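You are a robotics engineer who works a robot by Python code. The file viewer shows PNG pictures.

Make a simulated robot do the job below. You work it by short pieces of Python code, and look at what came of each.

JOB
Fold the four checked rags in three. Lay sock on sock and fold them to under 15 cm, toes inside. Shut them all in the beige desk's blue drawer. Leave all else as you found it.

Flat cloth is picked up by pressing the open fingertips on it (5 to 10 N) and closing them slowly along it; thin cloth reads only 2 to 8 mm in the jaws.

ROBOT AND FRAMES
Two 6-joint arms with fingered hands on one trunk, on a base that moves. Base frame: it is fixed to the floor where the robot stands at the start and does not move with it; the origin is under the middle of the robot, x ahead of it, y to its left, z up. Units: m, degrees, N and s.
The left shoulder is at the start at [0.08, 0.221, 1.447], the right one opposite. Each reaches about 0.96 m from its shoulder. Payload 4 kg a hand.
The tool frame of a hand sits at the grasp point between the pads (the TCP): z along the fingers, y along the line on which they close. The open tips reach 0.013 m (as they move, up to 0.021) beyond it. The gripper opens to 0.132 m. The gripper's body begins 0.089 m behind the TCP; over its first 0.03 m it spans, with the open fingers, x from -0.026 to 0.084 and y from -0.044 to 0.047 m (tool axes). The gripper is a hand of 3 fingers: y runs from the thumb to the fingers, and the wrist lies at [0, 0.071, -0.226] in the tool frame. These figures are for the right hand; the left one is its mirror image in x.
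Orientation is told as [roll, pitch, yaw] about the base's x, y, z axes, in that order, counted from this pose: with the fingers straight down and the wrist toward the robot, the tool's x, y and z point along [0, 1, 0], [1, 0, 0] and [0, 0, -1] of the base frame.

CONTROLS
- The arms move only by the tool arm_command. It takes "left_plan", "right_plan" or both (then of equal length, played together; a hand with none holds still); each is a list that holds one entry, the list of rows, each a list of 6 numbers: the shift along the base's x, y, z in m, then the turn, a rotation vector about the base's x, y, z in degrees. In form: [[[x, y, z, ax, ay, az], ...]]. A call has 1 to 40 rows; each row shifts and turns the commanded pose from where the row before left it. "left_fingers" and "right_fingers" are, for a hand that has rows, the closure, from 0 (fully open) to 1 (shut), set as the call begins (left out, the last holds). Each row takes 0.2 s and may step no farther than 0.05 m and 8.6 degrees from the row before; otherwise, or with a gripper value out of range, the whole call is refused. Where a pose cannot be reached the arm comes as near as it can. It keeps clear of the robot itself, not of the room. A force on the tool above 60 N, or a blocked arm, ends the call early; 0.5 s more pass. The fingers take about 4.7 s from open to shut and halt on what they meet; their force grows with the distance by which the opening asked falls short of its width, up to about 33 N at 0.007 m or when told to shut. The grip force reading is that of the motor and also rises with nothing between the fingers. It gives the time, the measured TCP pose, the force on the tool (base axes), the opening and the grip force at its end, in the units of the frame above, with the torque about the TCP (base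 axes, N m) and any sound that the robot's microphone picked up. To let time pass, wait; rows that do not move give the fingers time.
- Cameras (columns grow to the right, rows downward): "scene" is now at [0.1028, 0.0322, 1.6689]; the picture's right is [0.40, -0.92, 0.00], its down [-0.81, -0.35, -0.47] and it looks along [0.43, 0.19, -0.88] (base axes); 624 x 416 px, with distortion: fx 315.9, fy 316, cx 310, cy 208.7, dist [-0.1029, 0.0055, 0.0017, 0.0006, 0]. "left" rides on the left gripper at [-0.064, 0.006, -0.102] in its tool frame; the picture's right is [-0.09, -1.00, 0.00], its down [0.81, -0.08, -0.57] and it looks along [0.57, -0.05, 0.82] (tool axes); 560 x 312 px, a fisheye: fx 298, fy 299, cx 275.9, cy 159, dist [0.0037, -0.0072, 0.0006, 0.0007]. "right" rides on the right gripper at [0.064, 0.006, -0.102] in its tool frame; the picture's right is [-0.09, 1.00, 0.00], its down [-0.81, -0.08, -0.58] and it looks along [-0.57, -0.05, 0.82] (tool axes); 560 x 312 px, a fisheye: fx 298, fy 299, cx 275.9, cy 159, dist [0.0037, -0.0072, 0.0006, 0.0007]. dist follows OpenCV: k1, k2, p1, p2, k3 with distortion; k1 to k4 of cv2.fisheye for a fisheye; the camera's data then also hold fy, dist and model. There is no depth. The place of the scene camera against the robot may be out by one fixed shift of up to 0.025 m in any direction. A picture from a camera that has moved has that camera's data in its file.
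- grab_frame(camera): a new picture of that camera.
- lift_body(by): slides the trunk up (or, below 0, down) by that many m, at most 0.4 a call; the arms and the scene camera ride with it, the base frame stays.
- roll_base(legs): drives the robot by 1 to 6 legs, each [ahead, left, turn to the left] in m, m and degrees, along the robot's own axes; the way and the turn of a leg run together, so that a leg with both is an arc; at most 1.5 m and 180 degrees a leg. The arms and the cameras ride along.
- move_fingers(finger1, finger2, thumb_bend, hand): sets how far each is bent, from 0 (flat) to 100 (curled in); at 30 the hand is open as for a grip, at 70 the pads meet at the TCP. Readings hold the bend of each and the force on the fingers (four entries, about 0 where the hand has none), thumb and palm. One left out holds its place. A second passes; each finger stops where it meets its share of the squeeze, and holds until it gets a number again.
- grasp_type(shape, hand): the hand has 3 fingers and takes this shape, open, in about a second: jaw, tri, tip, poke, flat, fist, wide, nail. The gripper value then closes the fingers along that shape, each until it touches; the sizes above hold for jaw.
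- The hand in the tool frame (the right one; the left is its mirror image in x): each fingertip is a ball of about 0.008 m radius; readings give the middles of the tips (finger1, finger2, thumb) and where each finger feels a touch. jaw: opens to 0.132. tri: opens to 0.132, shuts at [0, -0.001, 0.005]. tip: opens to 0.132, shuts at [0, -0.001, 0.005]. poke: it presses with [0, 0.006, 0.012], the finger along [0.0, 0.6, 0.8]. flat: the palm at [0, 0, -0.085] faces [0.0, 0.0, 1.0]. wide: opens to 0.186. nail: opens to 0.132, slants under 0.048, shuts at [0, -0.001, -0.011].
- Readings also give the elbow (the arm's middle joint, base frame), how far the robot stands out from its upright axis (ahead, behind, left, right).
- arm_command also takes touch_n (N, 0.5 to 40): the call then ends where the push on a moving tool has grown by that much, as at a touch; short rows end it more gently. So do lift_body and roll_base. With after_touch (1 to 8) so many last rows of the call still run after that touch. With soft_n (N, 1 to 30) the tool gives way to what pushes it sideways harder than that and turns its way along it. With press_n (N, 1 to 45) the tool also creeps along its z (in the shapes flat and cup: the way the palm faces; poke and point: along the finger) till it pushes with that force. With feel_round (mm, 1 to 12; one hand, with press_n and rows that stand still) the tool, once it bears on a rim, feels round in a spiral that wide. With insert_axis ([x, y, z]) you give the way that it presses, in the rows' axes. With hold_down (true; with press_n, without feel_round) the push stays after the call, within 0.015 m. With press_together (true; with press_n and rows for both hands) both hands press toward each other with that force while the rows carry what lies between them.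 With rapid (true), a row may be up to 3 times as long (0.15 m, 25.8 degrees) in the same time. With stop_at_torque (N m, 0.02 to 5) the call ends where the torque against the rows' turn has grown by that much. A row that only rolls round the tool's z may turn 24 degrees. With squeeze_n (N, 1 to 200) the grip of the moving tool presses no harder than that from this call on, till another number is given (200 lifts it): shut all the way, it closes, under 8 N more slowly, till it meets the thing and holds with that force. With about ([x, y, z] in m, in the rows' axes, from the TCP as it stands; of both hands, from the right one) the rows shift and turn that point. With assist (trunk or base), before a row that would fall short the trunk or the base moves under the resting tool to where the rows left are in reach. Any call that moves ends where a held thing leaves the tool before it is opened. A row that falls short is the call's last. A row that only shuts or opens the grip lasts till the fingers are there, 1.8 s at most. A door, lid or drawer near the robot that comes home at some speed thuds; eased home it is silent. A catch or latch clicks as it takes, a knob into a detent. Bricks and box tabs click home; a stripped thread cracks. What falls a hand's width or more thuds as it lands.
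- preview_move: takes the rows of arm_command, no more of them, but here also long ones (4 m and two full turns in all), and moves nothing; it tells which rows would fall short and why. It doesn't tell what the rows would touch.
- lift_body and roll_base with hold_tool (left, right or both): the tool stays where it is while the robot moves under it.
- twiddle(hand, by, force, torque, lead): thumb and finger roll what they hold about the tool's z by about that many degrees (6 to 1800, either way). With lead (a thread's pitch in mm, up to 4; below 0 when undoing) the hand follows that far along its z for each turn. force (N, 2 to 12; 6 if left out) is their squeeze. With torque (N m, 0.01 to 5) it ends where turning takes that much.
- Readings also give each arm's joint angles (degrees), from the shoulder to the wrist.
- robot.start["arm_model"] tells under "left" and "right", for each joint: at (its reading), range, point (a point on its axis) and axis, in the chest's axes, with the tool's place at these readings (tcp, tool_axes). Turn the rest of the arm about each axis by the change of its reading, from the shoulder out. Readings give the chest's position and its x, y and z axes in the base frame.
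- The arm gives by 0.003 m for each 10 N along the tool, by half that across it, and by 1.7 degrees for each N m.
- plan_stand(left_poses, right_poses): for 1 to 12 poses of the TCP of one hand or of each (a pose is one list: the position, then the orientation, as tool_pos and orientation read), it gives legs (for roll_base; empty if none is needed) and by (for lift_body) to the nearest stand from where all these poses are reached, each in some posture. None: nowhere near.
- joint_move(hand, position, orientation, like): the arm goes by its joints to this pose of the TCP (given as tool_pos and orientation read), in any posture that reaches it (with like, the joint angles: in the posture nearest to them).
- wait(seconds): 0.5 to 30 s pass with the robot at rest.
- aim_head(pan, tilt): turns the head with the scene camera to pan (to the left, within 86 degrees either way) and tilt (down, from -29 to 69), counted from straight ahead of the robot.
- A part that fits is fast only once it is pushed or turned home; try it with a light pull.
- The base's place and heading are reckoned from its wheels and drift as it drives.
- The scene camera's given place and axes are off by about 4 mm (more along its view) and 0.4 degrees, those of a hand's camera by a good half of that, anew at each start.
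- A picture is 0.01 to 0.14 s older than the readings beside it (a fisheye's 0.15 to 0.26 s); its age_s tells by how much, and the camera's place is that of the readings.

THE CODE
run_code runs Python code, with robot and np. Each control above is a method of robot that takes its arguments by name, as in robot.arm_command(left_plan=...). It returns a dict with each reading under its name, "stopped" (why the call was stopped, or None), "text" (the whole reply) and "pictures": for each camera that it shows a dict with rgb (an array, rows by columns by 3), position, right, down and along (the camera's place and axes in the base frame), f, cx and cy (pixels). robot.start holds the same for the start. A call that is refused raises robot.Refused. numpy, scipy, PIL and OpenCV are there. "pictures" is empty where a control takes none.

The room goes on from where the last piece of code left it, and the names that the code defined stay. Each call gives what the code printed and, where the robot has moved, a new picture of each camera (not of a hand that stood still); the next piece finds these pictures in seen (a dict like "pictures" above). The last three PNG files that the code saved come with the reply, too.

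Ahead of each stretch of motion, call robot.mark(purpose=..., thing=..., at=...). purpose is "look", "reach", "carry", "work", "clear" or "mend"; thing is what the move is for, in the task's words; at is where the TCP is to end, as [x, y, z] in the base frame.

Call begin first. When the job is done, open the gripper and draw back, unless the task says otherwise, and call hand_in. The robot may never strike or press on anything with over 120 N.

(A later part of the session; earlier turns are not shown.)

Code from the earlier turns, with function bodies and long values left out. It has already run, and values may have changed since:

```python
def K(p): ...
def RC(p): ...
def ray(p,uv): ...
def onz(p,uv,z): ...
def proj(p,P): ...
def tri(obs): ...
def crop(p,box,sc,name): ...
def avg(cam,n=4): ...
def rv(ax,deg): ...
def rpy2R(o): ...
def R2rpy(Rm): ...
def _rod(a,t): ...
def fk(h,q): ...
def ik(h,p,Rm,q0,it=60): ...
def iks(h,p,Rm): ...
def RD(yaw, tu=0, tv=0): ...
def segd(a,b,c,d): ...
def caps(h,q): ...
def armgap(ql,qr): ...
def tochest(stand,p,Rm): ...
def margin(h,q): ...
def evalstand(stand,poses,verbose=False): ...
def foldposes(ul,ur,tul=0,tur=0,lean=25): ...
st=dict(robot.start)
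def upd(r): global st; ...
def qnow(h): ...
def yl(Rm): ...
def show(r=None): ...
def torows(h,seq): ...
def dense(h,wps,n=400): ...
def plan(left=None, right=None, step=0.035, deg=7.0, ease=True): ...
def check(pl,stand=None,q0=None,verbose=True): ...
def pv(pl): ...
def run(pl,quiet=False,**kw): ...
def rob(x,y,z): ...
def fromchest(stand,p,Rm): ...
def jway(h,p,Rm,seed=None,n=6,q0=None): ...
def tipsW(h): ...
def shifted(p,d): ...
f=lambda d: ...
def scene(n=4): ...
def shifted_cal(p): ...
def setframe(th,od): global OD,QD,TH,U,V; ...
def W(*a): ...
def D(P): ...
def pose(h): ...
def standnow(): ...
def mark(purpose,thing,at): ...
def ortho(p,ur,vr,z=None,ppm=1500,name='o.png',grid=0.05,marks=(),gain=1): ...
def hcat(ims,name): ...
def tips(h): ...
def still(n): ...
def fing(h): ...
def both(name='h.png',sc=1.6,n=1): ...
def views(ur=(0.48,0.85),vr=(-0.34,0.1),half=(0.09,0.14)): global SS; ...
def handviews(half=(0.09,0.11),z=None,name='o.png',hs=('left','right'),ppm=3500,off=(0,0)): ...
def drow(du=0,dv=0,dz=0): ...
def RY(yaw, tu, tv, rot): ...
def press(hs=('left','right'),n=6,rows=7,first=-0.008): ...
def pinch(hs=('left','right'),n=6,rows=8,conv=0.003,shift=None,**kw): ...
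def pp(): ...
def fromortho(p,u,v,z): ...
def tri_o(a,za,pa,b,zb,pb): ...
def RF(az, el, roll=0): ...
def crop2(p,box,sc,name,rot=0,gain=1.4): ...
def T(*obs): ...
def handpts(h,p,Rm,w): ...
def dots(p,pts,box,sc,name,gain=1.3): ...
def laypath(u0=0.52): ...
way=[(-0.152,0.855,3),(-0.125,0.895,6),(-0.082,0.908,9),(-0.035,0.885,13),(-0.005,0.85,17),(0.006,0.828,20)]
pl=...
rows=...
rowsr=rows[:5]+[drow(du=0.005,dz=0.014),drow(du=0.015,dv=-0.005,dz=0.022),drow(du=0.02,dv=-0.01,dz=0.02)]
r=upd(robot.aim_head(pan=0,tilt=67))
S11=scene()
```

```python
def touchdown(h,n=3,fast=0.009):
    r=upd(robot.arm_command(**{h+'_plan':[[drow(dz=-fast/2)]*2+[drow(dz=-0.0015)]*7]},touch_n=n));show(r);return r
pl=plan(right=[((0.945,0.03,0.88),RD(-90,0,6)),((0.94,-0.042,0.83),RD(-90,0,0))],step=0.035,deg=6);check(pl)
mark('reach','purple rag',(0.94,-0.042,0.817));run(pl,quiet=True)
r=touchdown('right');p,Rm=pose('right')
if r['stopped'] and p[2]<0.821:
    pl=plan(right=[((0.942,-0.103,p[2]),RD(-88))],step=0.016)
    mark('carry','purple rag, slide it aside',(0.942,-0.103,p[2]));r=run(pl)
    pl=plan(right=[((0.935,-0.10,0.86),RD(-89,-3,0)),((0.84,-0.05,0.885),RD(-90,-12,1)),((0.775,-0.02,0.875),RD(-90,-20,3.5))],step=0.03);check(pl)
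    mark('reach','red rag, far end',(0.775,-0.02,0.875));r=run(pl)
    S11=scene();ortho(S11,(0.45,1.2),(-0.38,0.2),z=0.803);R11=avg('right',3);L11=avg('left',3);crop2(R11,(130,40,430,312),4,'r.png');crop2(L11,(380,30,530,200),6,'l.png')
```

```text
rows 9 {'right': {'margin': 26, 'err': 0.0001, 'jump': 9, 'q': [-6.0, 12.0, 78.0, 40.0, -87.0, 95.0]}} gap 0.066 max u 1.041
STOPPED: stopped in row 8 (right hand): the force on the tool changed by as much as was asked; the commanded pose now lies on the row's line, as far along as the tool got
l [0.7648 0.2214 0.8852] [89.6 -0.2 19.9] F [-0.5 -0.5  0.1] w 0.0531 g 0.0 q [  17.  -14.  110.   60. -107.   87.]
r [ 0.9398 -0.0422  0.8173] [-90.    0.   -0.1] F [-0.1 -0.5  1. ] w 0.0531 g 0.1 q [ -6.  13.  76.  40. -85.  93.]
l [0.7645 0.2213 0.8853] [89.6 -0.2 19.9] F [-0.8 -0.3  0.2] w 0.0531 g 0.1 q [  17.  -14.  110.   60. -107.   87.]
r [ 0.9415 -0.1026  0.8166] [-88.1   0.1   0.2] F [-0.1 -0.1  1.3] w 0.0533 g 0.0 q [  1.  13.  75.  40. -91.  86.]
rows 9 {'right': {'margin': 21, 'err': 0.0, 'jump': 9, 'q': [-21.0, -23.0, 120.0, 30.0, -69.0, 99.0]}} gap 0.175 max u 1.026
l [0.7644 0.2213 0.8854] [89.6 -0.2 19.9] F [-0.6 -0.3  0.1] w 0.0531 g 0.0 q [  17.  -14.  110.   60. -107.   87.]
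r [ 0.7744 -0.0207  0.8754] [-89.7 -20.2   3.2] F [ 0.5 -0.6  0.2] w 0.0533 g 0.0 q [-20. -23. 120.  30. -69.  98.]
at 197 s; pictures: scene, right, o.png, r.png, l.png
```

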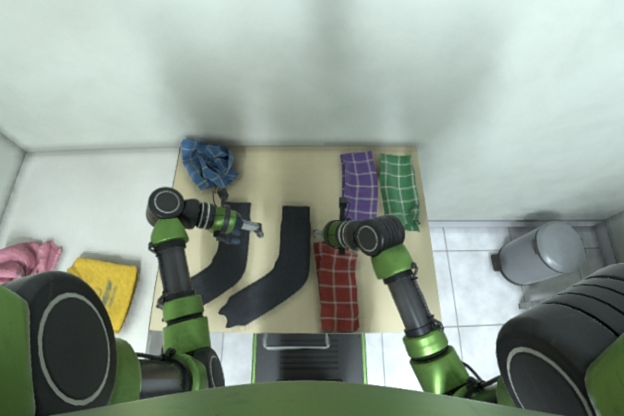

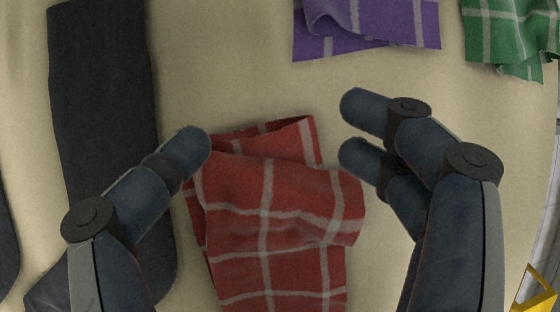

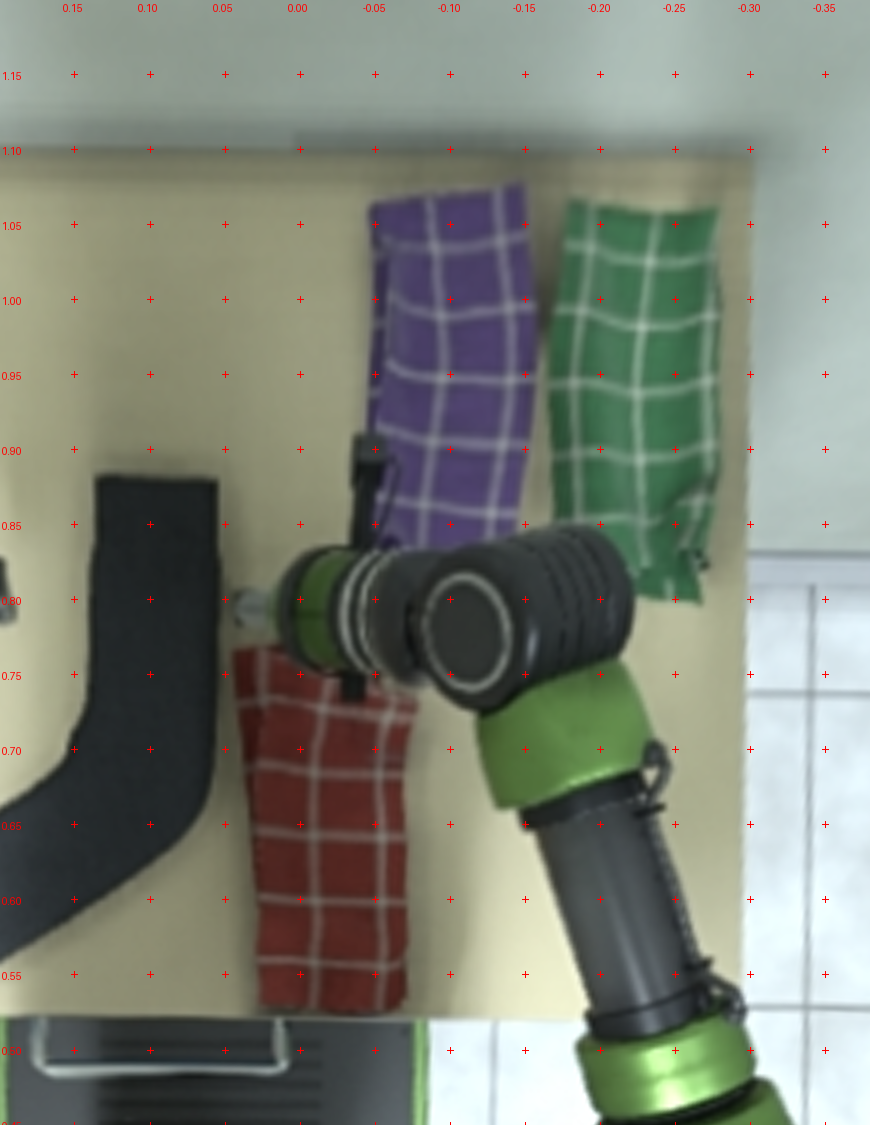

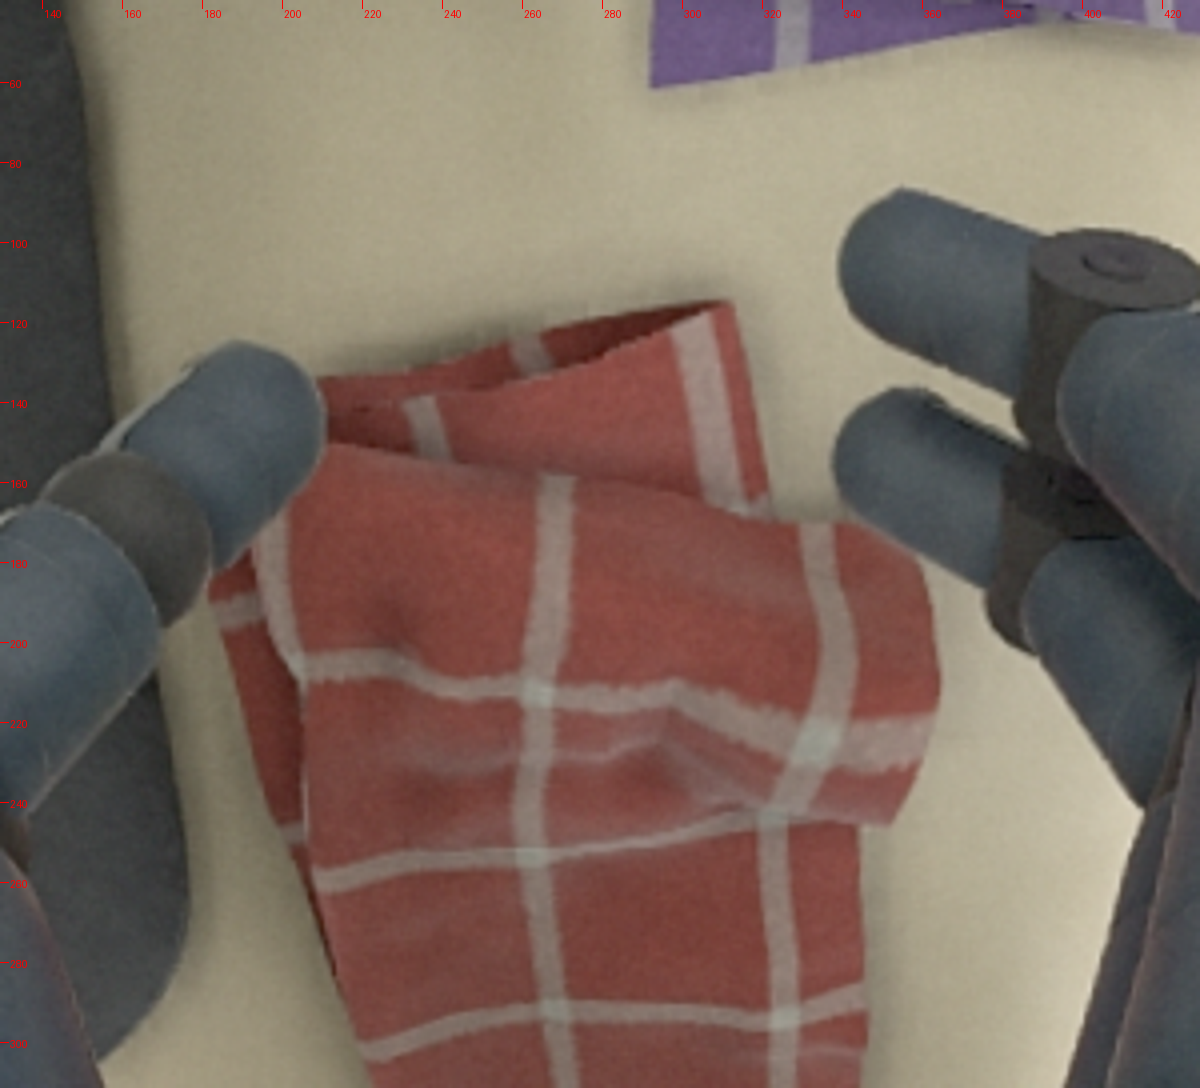

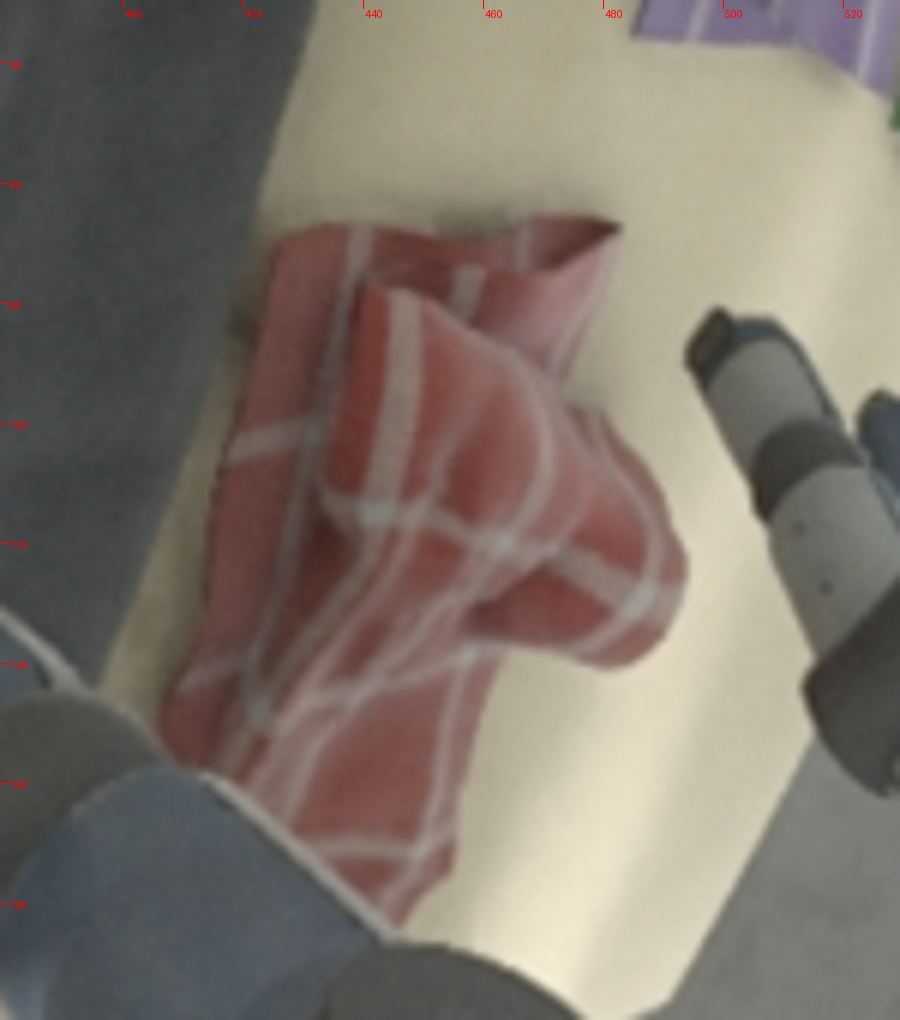

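```python
for n,a,b in(('arch cross',(333,226),(486,130)),('arch edge',(363,224),(494,126)),('cross2',(264,212),(462,120)),('foot cross',(323,243),(458,138)),('far foot',(334,170),(478,98)),('far foot2',(269,158),(465,88)),('ridge tip',(203,205),(436,115)),('crease tip',(313,115),(483,67))):
    print(n,T((R11,a),(L11,b)))
```

```text
arch cross (array([ 0.7163, -0.0505,  0.8366]), [0.0022, 0.0022])
arch edge (array([ 0.7179, -0.069 ,  0.837 ]), [0.0044, 0.0044])
cross2 (array([ 0.7241, -0.01  ,  0.8243]), [0.0022, 0.0022])
foot cross (array([ 0.6869, -0.0491,  0.8062]), [0.0024, 0.0024])
far foot (array([ 0.7414, -0.058 ,  0.8068]), [0.002, 0.002])
far foot2 (array([ 0.7544, -0.0159,  0.8105]), [0.0021, 0.0021])
ridge tip (array([0.7283, 0.0295, 0.8172]), [0.0017, 0.0017])
crease tip (array([ 0.7789, -0.0459,  0.8063]), [0.0022, 0.0022])
at 197 s; pictures: none, as the robot has not moved
```

```python
mark('mend','red rag, arched corner',(0.72,-0.05,0.83))
r=upd(robot.move_fingers(finger1=35,finger2=57,thumb_bend=45,hand='right'));fing('right')
tip=np.array(st['right_fingertips'][1]);Rh=RD(-90,-10,-15)
def at(pt,Rm=Rh): return (np.array(pt)-Rm@tip,Rm)
way=[at((0.725,-0.098,0.85)),at((0.714,-0.092,0.816)),at((0.714,-0.054,0.815))]
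pl=plan(right=way,step=0.016,deg=5);check(pl)
for i in range(3): print(way[-1][0]+Rh@np.array(st['right_fingertips'][i]))
r=run(pl);both()
```

```text
r tips [[0.012, 0.0563, 0.005], [-0.0124, 0.0307, 0.0047], [-0.0001, -0.0501, 0.0044]] ff [0.0, 0.0, 0.0, 0.0, 0.1, 0.1] bend [41.0, 56.0, 45.0]
rows 11 {'right': {'margin': 25, 'err': 0.0002, 'jump': 7, 'q': [-2.0, -26.0, 111.0, 56.0, -78.0, 80.0]}} gap 0.184 max u 0.819
[ 0.7381 -0.0797  0.8122]
[ 0.714 -0.054  0.815]
[0.7261 0.0234 0.8383]
l [0.7643 0.2213 0.8854] [89.6 -0.2 19.9] F [-0.6 -0.2  0.2] w 0.0531 g 0.1 q [  17.  -14.  110.   60. -107.   87.]
r [ 0.7252 -0.0257  0.8297] [-90.5 -10.1 -14.7] F [ 1.  -0.3  2.3] w 0.1021 g 0.7 q [ -3. -26. 111.  56. -77.  81.]
at 201 s; pictures: scene, right, h.png
```

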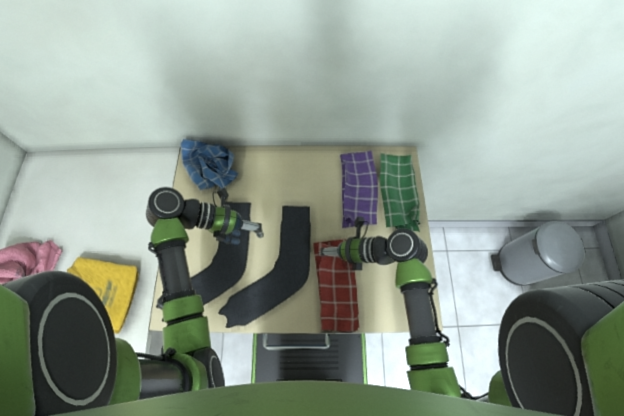

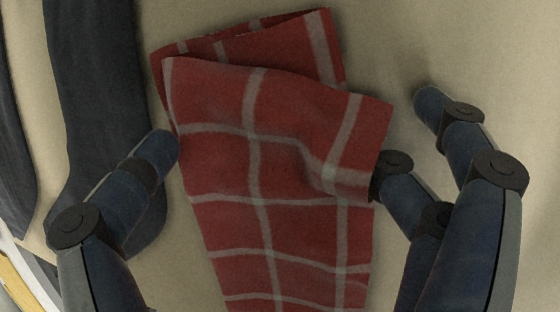

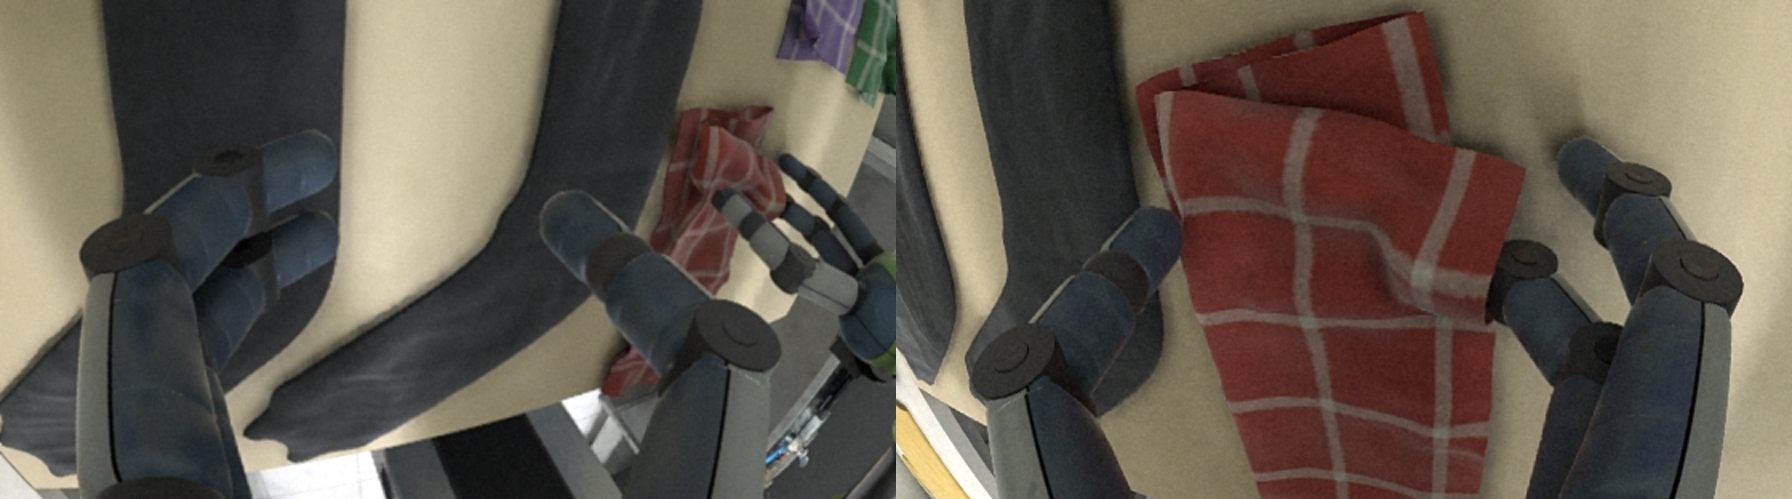

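```python
pl=plan(right=[at((0.728,-0.054,0.823)),at((0.785,-0.052,0.83)),at((0.80,-0.045,0.85),RD(-90,-15,-5))],step=0.016,deg=5);r=run(pl);both()
```

```text
l [0.7646 0.2213 0.8853] [89.6 -0.2 19.9] F [-0.8 -0.6  0.2] w 0.0531 g 0.2 q [  17.  -14.  110.   60. -107.   87.]
r [ 0.8117 -0.0144  0.8604] [-89.7 -14.7  -5.2] F [ 0.1 -0.8 -0.5] w 0.1008 g 0.0 q [-12. -16. 111.  43. -75.  92.]
at 203 s; pictures: scene, right, h.png
```

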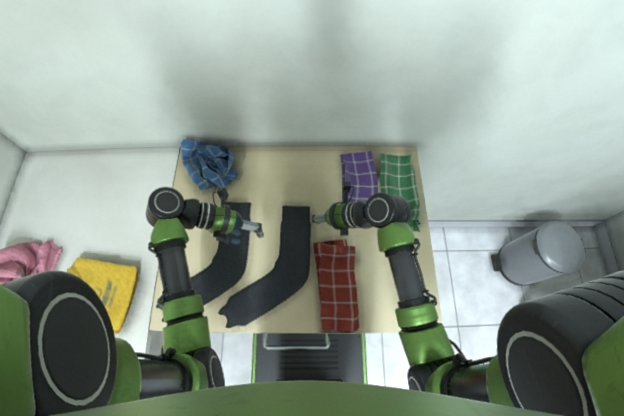

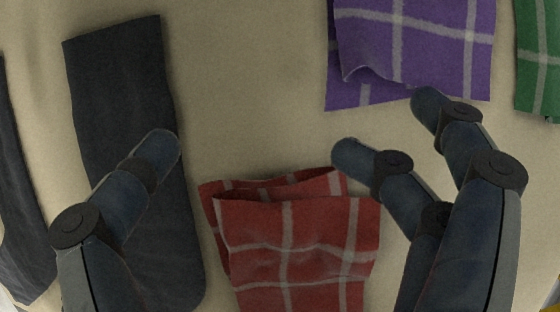

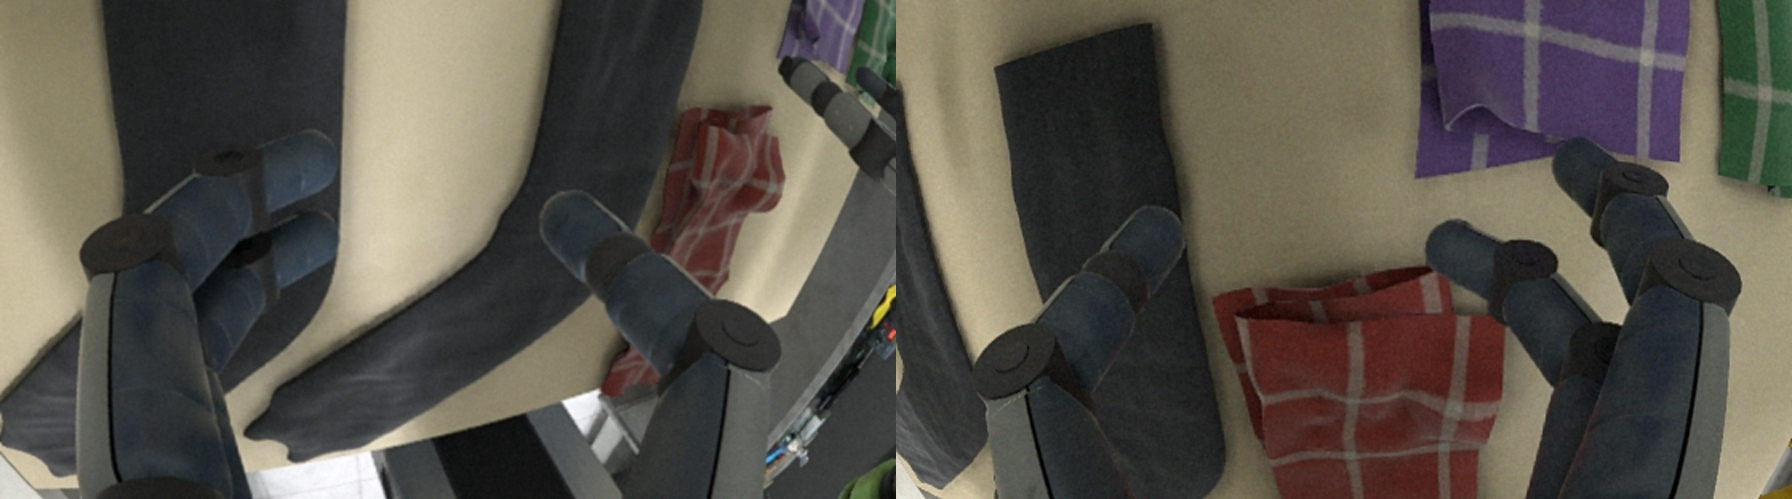

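```python
pl=plan(right=[((0.845,-0.075,0.855),RD(-90,-6,-1)),((0.855,-0.092,0.83),RD(-90,0,0))],step=0.025,deg=6);check(pl)
mark('reach','purple rag',(0.855,-0.092,0.817));run(pl,right_fingers=0.6)
r=touchdown('right');p,Rm=pose('right')
if r['stopped'] and p[2]<0.821:
    pl=plan(right=[((0.857,-0.111,p[2]),RD(-87))],step=0.01)
    mark('carry','purple rag, slide it aside',(0.857,-0.111,p[2]));r=run(pl,quiet=True)
    pl=plan(right=[((0.85,-0.105,0.85),RD(-89,-4,0)),((0.785,-0.04,0.865),RD(-88,-14,2)),((0.75,-0.012,0.834),RD(-86,-20,3.5))],step=0.03);check(pl)
    mark('reach','red rag, far end',(0.75,-0.012,0.82));r=run(pl)
    S11=scene();ortho(S11,(0.45,1.2),(-0.38,0.2),z=0.803,name='s.png');handviews(hs=('right',),half=(0.1,0.12),off=(0.03,0),z=0.805)
```

```text
rows 6 {'right': {'margin': 22, 'err': 0.0, 'jump': 5, 'q': [0.0, -1.0, 95.0, 40.0, -93.0, 92.0]}} gap 0.188 max u 0.941
l [0.7643 0.2213 0.8854] [89.6 -0.2 19.9] F [-0.7 -0.4  0.3] w 0.0531 g 0.0 q [  17.  -14.  110.   60. -107.   87.]
r [ 0.8545 -0.0929  0.8303] [-90.1  -0.2  -0.2] F [ 0.1 -0.4  0.6] w 0.0525 g 0.1 q [  0.  -1.  95.  40. -93.  92.]
STOPPED: stopped in row 7 (right hand): the force on the tool changed by as much as was asked; the commanded pose now lies on the row's line, as far along as the tool got
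l [0.7648 0.2213 0.8852] [89.6 -0.2 19.9] F [-0.3 -0.3  0.3] w 0.0531 g 0.0 q [  17.  -14.  110.   60. -107.   87.]
r [ 0.8548 -0.0925  0.8175] [-90.1  -0.2  -0.1] F [0.  0.  1.7] w 0.0529 g 0.0 q [  0.  -1.  93.  40. -92.  90.]
rows 8 {'right': {'margin': 20, 'err': 0.0, 'jump': 8, 'q': [-25.0, -25.0, 115.0, 30.0, -63.0, 95.0]}} gap 0.162 max u 0.940
l [0.7644 0.2213 0.8854] [89.6 -0.2 19.9] F [-0.6 -0.3  0. ] w 0.0531 g 0.0 q [  17.  -14.  110.   60. -107.   87.]
r [ 0.7492 -0.012   0.8339] [-86.  -19.9   3.6] F [ 0.1 -0.7  0.1] w 0.0521 g 0.0 q [-25. -25. 115.  30. -63.  96.]
at 210 s; pictures: scene, right, s.png, o.png
```

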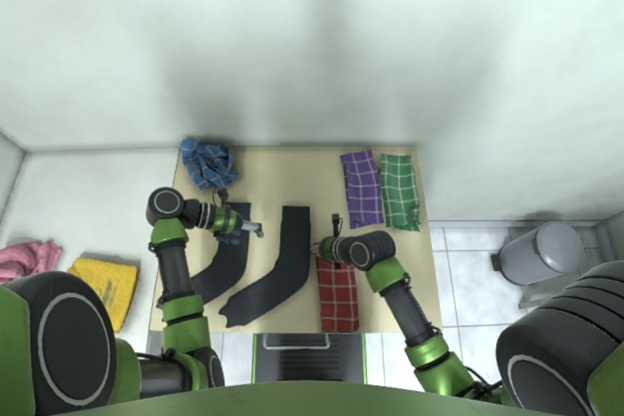

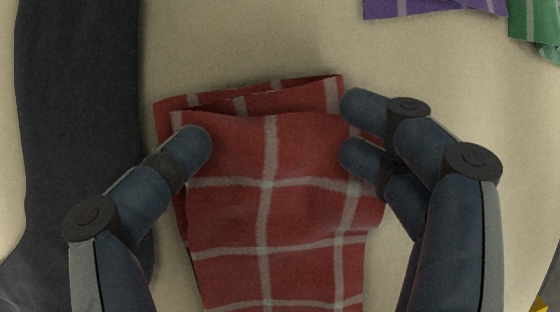

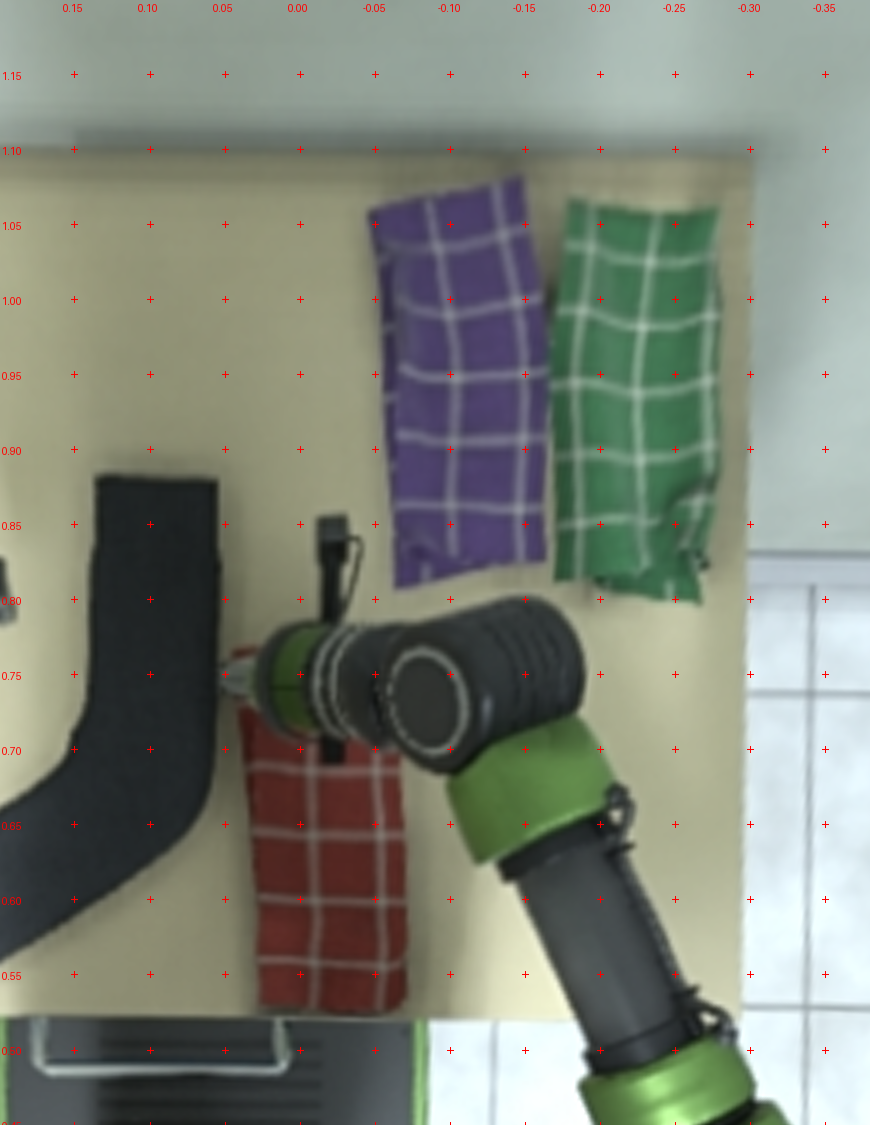

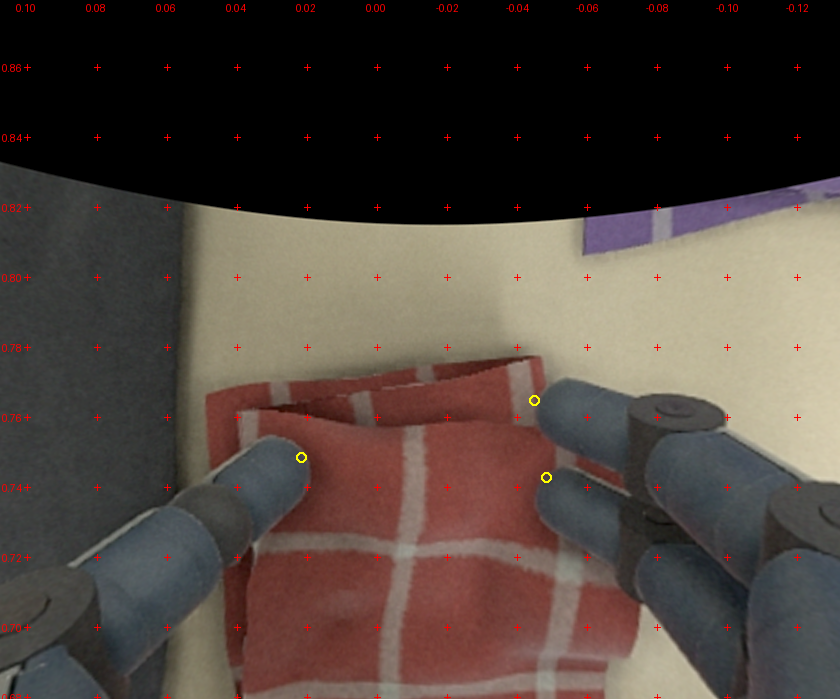

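```python
r=upd(robot.arm_command(right_plan=[[drow(-0.001,0.003,-0.0045),drow(-0.001,0.003,-0.004)]+[drow(dz=-0.0015)]*7],touch_n=3));show(r);p,Rm=pose('right')
if r['stopped'] and p[2]<0.824:
    z=p[2]-0.0003
    pl=plan(right=[((0.83,0.0,z),RD(-87,-20,3.5)),((0.92,0.010,z),RD(-86,-20,3.5)),((1.04,0.03,z),RD(-83,-20,3.5))],step=0.022);check(pl)
    mark('carry','red rag, slide to the back',(1.04,0.03,z));r=run(pl)
```

```text
STOPPED: stopped in row 8 (right hand): the force on the tool changed by as much as was asked; the commanded pose now lies on the row's line, as far along as the tool got
l [0.7644 0.2213 0.8853] [89.6 -0.2 19.9] F [-0.6 -0.1  0. ] w 0.0531 g 0.0 q [  17.  -14.  110.   60. -107.   87.]
r [ 0.7472 -0.0057  0.8203] [-86.  -19.9   3.4] F [-0.3 -0.7  2.1] w 0.0521 g 0.0 q [-26. -25. 112.  30. -60.  96.]
rows 15 {'right': {'margin': 36, 'err': 0.0, 'jump': 6, 'q': [-15.0, 21.0, 62.0, 35.0, -65.0, 81.0]}} gap 0.143 max u 1.087
l [0.7643 0.2216 0.8853] [89.6 -0.2 19.9] F [-0.6  0.   0.1] w 0.0531 g 0.1 q [  17.  -14.  110.   60. -107.   87.]
r [1.0398 0.0301 0.8206] [-83.1 -19.7   3.5] F [-1.1 -0.4  2.6] w 0.0525 g 0.0 q [-15.  21.  63.  35. -66.  81.]
at 216 s; pictures: scene, right
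```

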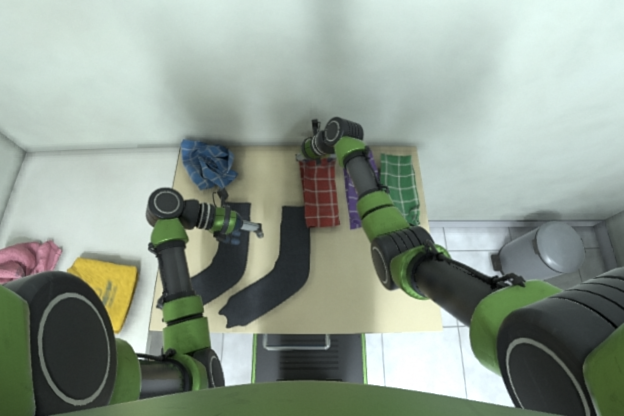

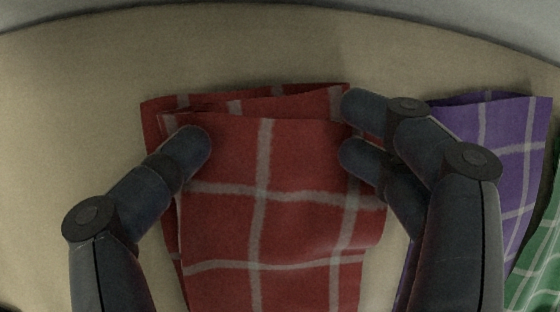

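```python
pl=plan(left=[((0.88,0.25,0.915),RD(85,0,8)),((0.982,0.285,0.895),RD(80,-4,0))],right=[((1.015,0.02,0.875),RD(-88,-20,0)),((0.88,-0.12,0.98),RF(65,40,20))],step=0.032,deg=6)
q,e,g=check(pl);r=pv(pl)
if 'every row' in r['text']:
    mark('reach','blue rag, corner',(0.982,0.29,0.83));r=run(pl,left_fingers=0.81,right_fingers=0.72);L12=avg('left',4);crop2(L12,(0,0,400,220),4,'l.png');S12=scene();R12=avg('right',3)
```

```text
rows 17 {'left': {'margin': 5, 'err': 0.0002, 'jump': 5, 'q': [9.0, 19.0, 80.0, 40.0, -105.0, 79.0]}, 'right': {'margin': 35, 'err': 0.0, 'jump': 6, 'q': [27.0, -9.0, 106.0, 87.0, -80.0, 112.0]}} gap 0.176 max u 1.087
every row is in reach
left fingertips at the last pose, as now bent (base frame): [[0.813, 0.663, 0.891], [0.79, 0.659, 0.889], [0.815, 0.592, 0.89]]
right fingertips at the last pose, as now bent (base frame): [[0.86, 0.192, 0.949], [0.838, 0.199, 0.954], [0.875, 0.236, 1.003]]
l [0.9824 0.2847 0.895 ] [80.1 -3.8  0.2] F [-0.6  0.3  0.7] w 0.0252 g 0.1 q [   9.   19.   81.   40. -106.   79.]
r [ 0.881  -0.1207  0.9794] [-126.7  -18.9  -46.6] F [3.4 1.2 0.4] w 0.0359 g 0.0 q [ 27.  -9. 107.  86. -80. 112.]
at 220 s; pictures: scene, right, left, l.png
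```

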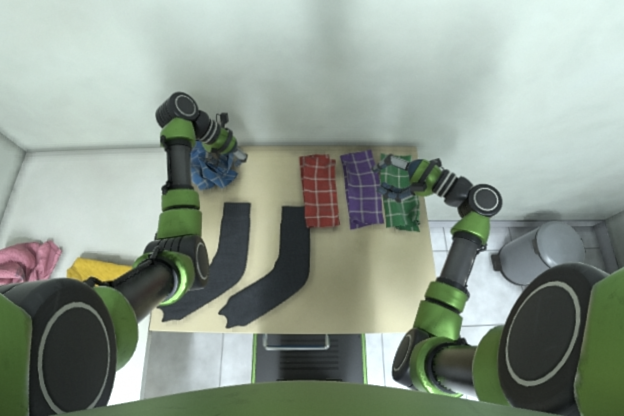

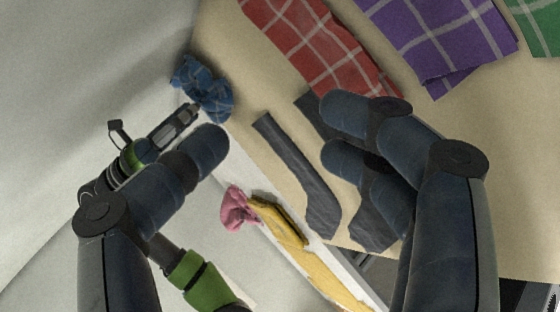

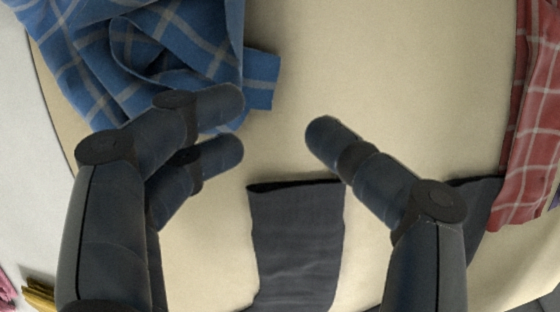

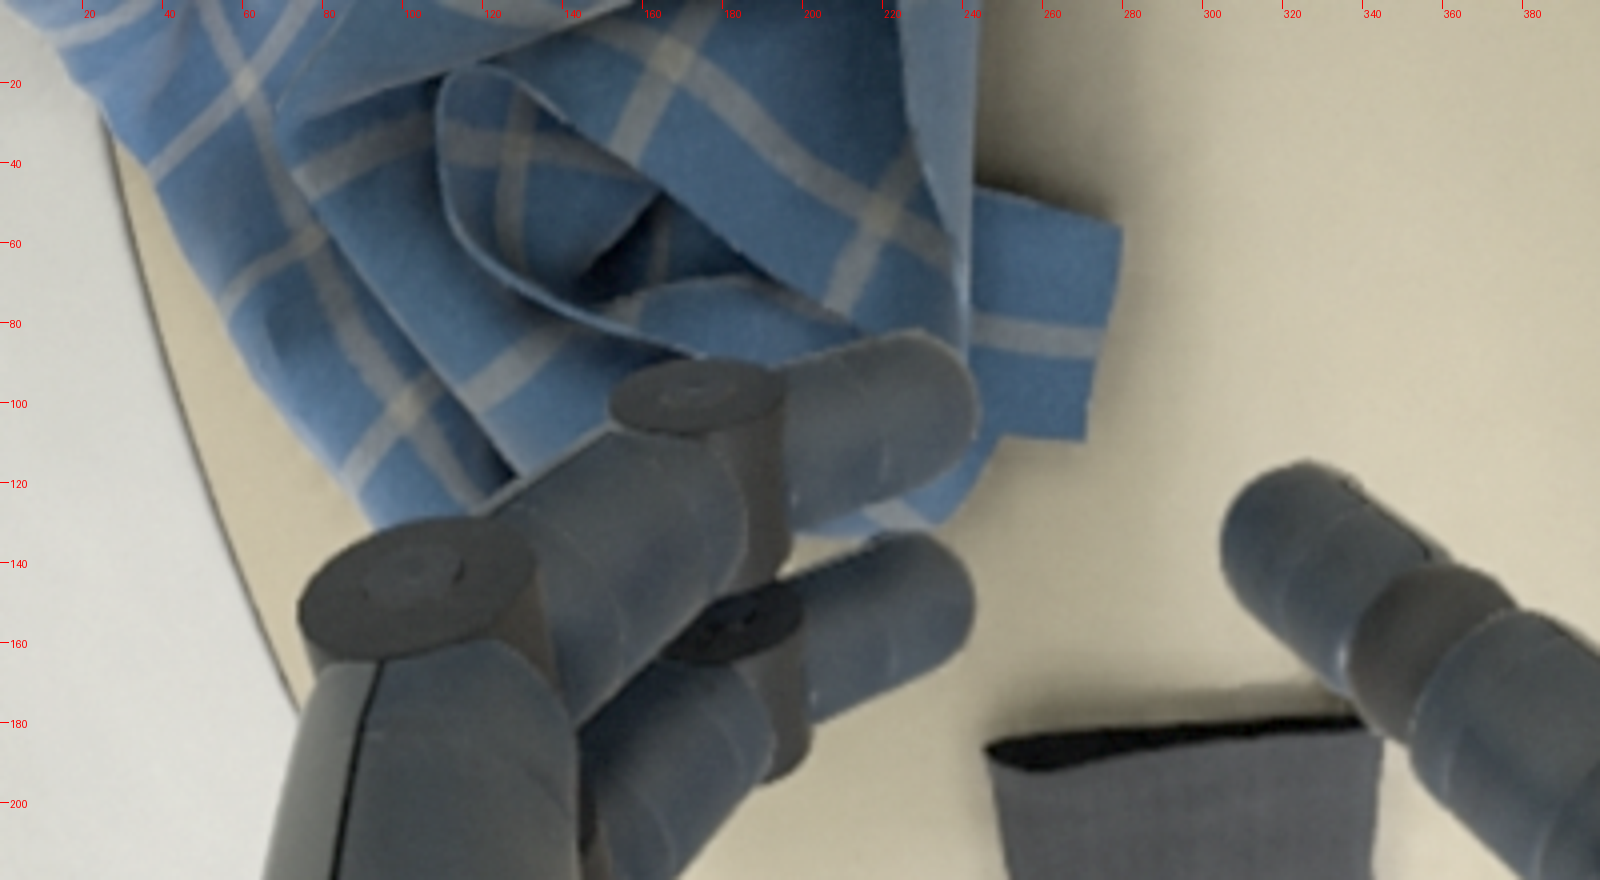

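```python
import inspect
from PIL import Image
L13=avg('left',4)
S13=scene()
Image.fromarray(L13['rgb'].astype(np.uint8)).resize((1680,936),Image.LANCZOS).save('L13.png')
Image.fromarray(S13['rgb'].astype(np.uint8)).resize((1560,1040),Image.LANCZOS).save('S13.png')
```

```text
at 220 s; pictures: L13.png, S13.png
```

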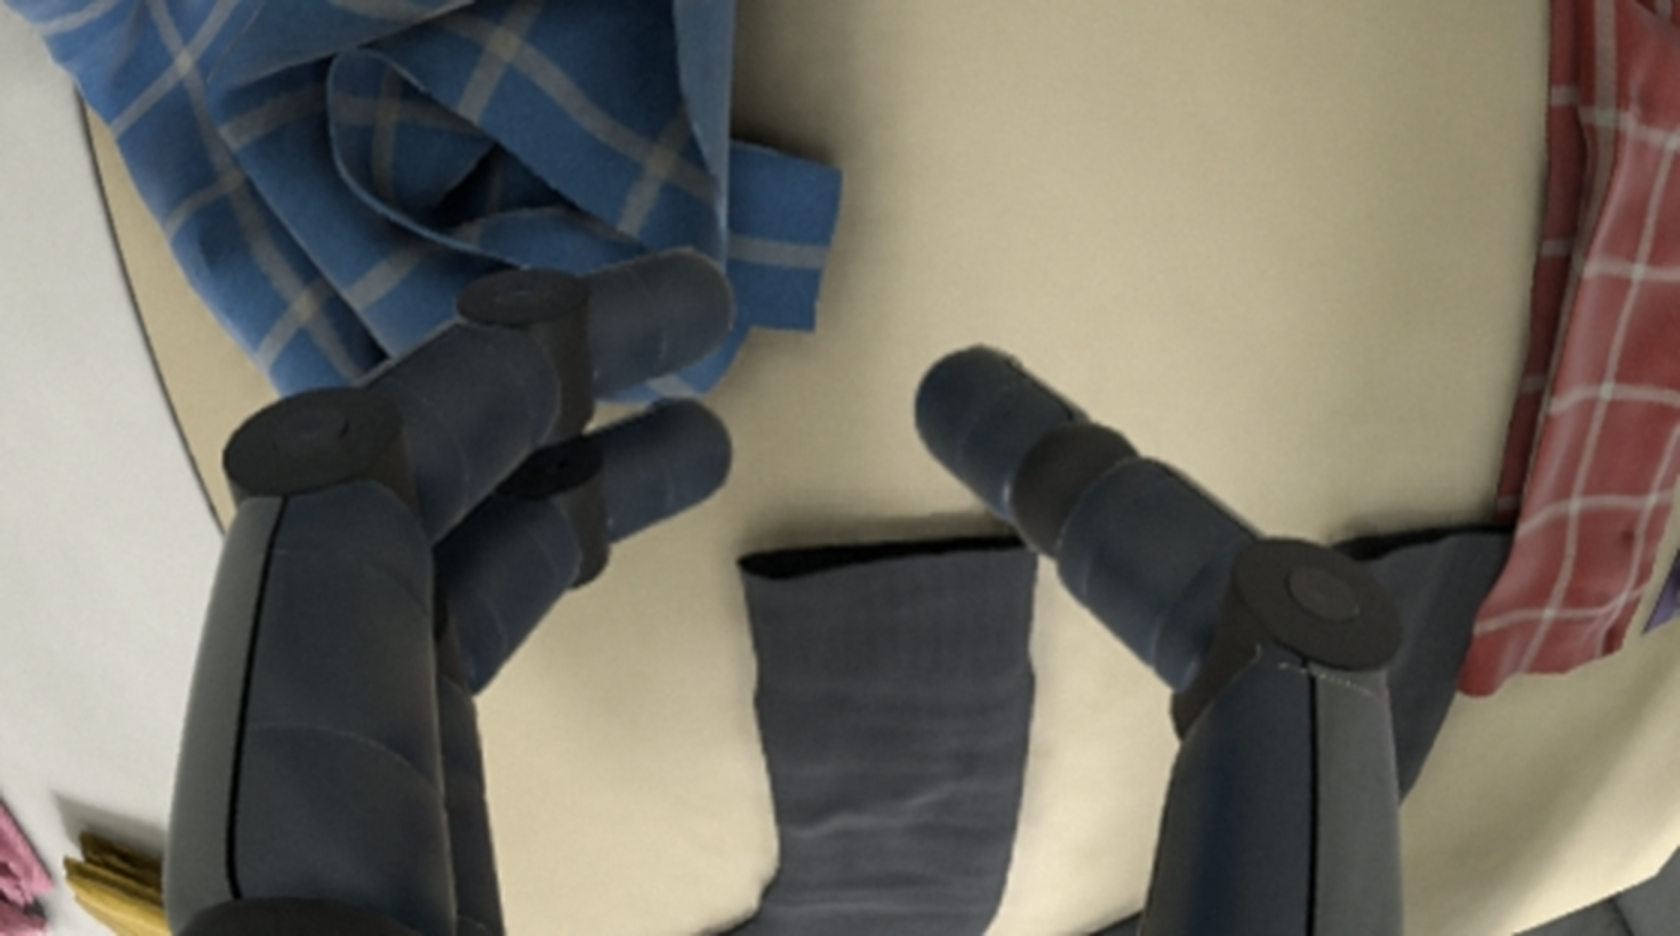

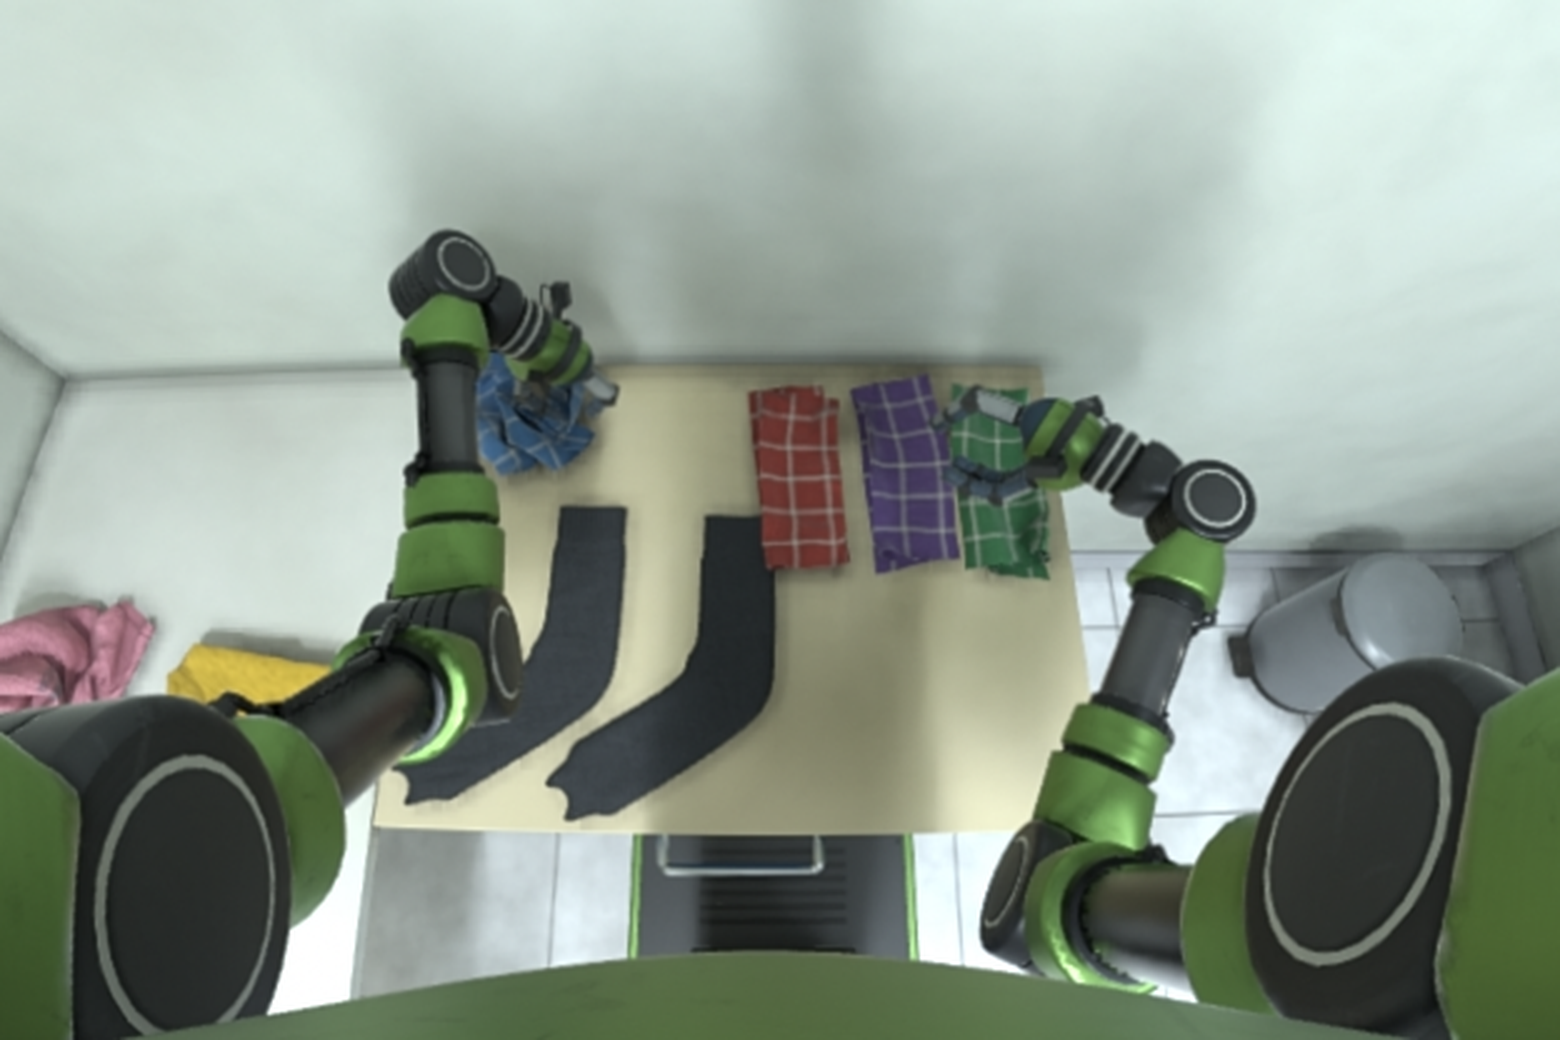

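```python
import types
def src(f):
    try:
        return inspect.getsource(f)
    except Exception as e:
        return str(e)
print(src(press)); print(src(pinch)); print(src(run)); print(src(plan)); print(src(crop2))
L13=avg('left',10)
R13=avg('right',10)
crop2(L13,(120,0,340,150),7,'a.png',gain=1.8)
Image.fromarray(R13['rgb'].astype(np.uint8)).resize((1680,936),Image.LANCZOS).save('R13.png')
print(tips('left'))
```

```text
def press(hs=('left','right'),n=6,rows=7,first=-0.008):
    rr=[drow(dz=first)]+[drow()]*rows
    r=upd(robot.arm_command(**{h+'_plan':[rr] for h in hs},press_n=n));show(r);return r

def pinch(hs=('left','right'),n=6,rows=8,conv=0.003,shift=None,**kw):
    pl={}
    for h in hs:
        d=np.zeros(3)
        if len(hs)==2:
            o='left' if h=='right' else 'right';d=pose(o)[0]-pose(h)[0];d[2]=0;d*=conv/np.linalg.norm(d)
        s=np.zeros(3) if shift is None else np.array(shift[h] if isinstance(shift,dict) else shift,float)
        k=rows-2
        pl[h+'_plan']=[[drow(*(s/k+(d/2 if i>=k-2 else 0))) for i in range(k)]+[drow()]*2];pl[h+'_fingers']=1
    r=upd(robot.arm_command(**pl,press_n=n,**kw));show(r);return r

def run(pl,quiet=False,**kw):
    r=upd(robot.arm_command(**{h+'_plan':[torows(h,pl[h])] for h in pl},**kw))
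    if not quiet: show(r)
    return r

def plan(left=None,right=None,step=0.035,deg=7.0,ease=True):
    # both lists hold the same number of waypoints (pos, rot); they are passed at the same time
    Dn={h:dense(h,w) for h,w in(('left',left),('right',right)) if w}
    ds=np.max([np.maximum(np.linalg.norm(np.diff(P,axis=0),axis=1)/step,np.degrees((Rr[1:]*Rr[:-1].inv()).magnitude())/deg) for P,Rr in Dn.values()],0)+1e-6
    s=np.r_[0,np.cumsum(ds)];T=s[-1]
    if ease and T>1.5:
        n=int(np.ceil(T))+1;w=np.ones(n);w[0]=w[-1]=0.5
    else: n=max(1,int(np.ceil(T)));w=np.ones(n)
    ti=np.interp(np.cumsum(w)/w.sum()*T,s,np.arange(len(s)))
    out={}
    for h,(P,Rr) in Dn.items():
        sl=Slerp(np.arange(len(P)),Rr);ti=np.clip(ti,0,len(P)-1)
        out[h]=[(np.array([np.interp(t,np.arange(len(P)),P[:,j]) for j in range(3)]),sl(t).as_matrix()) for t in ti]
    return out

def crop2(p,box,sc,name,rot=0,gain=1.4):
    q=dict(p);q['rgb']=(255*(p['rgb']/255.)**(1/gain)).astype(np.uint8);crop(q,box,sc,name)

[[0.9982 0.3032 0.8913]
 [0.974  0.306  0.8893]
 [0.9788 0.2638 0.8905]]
at 220 s; pictures: a.png, R13.png
```

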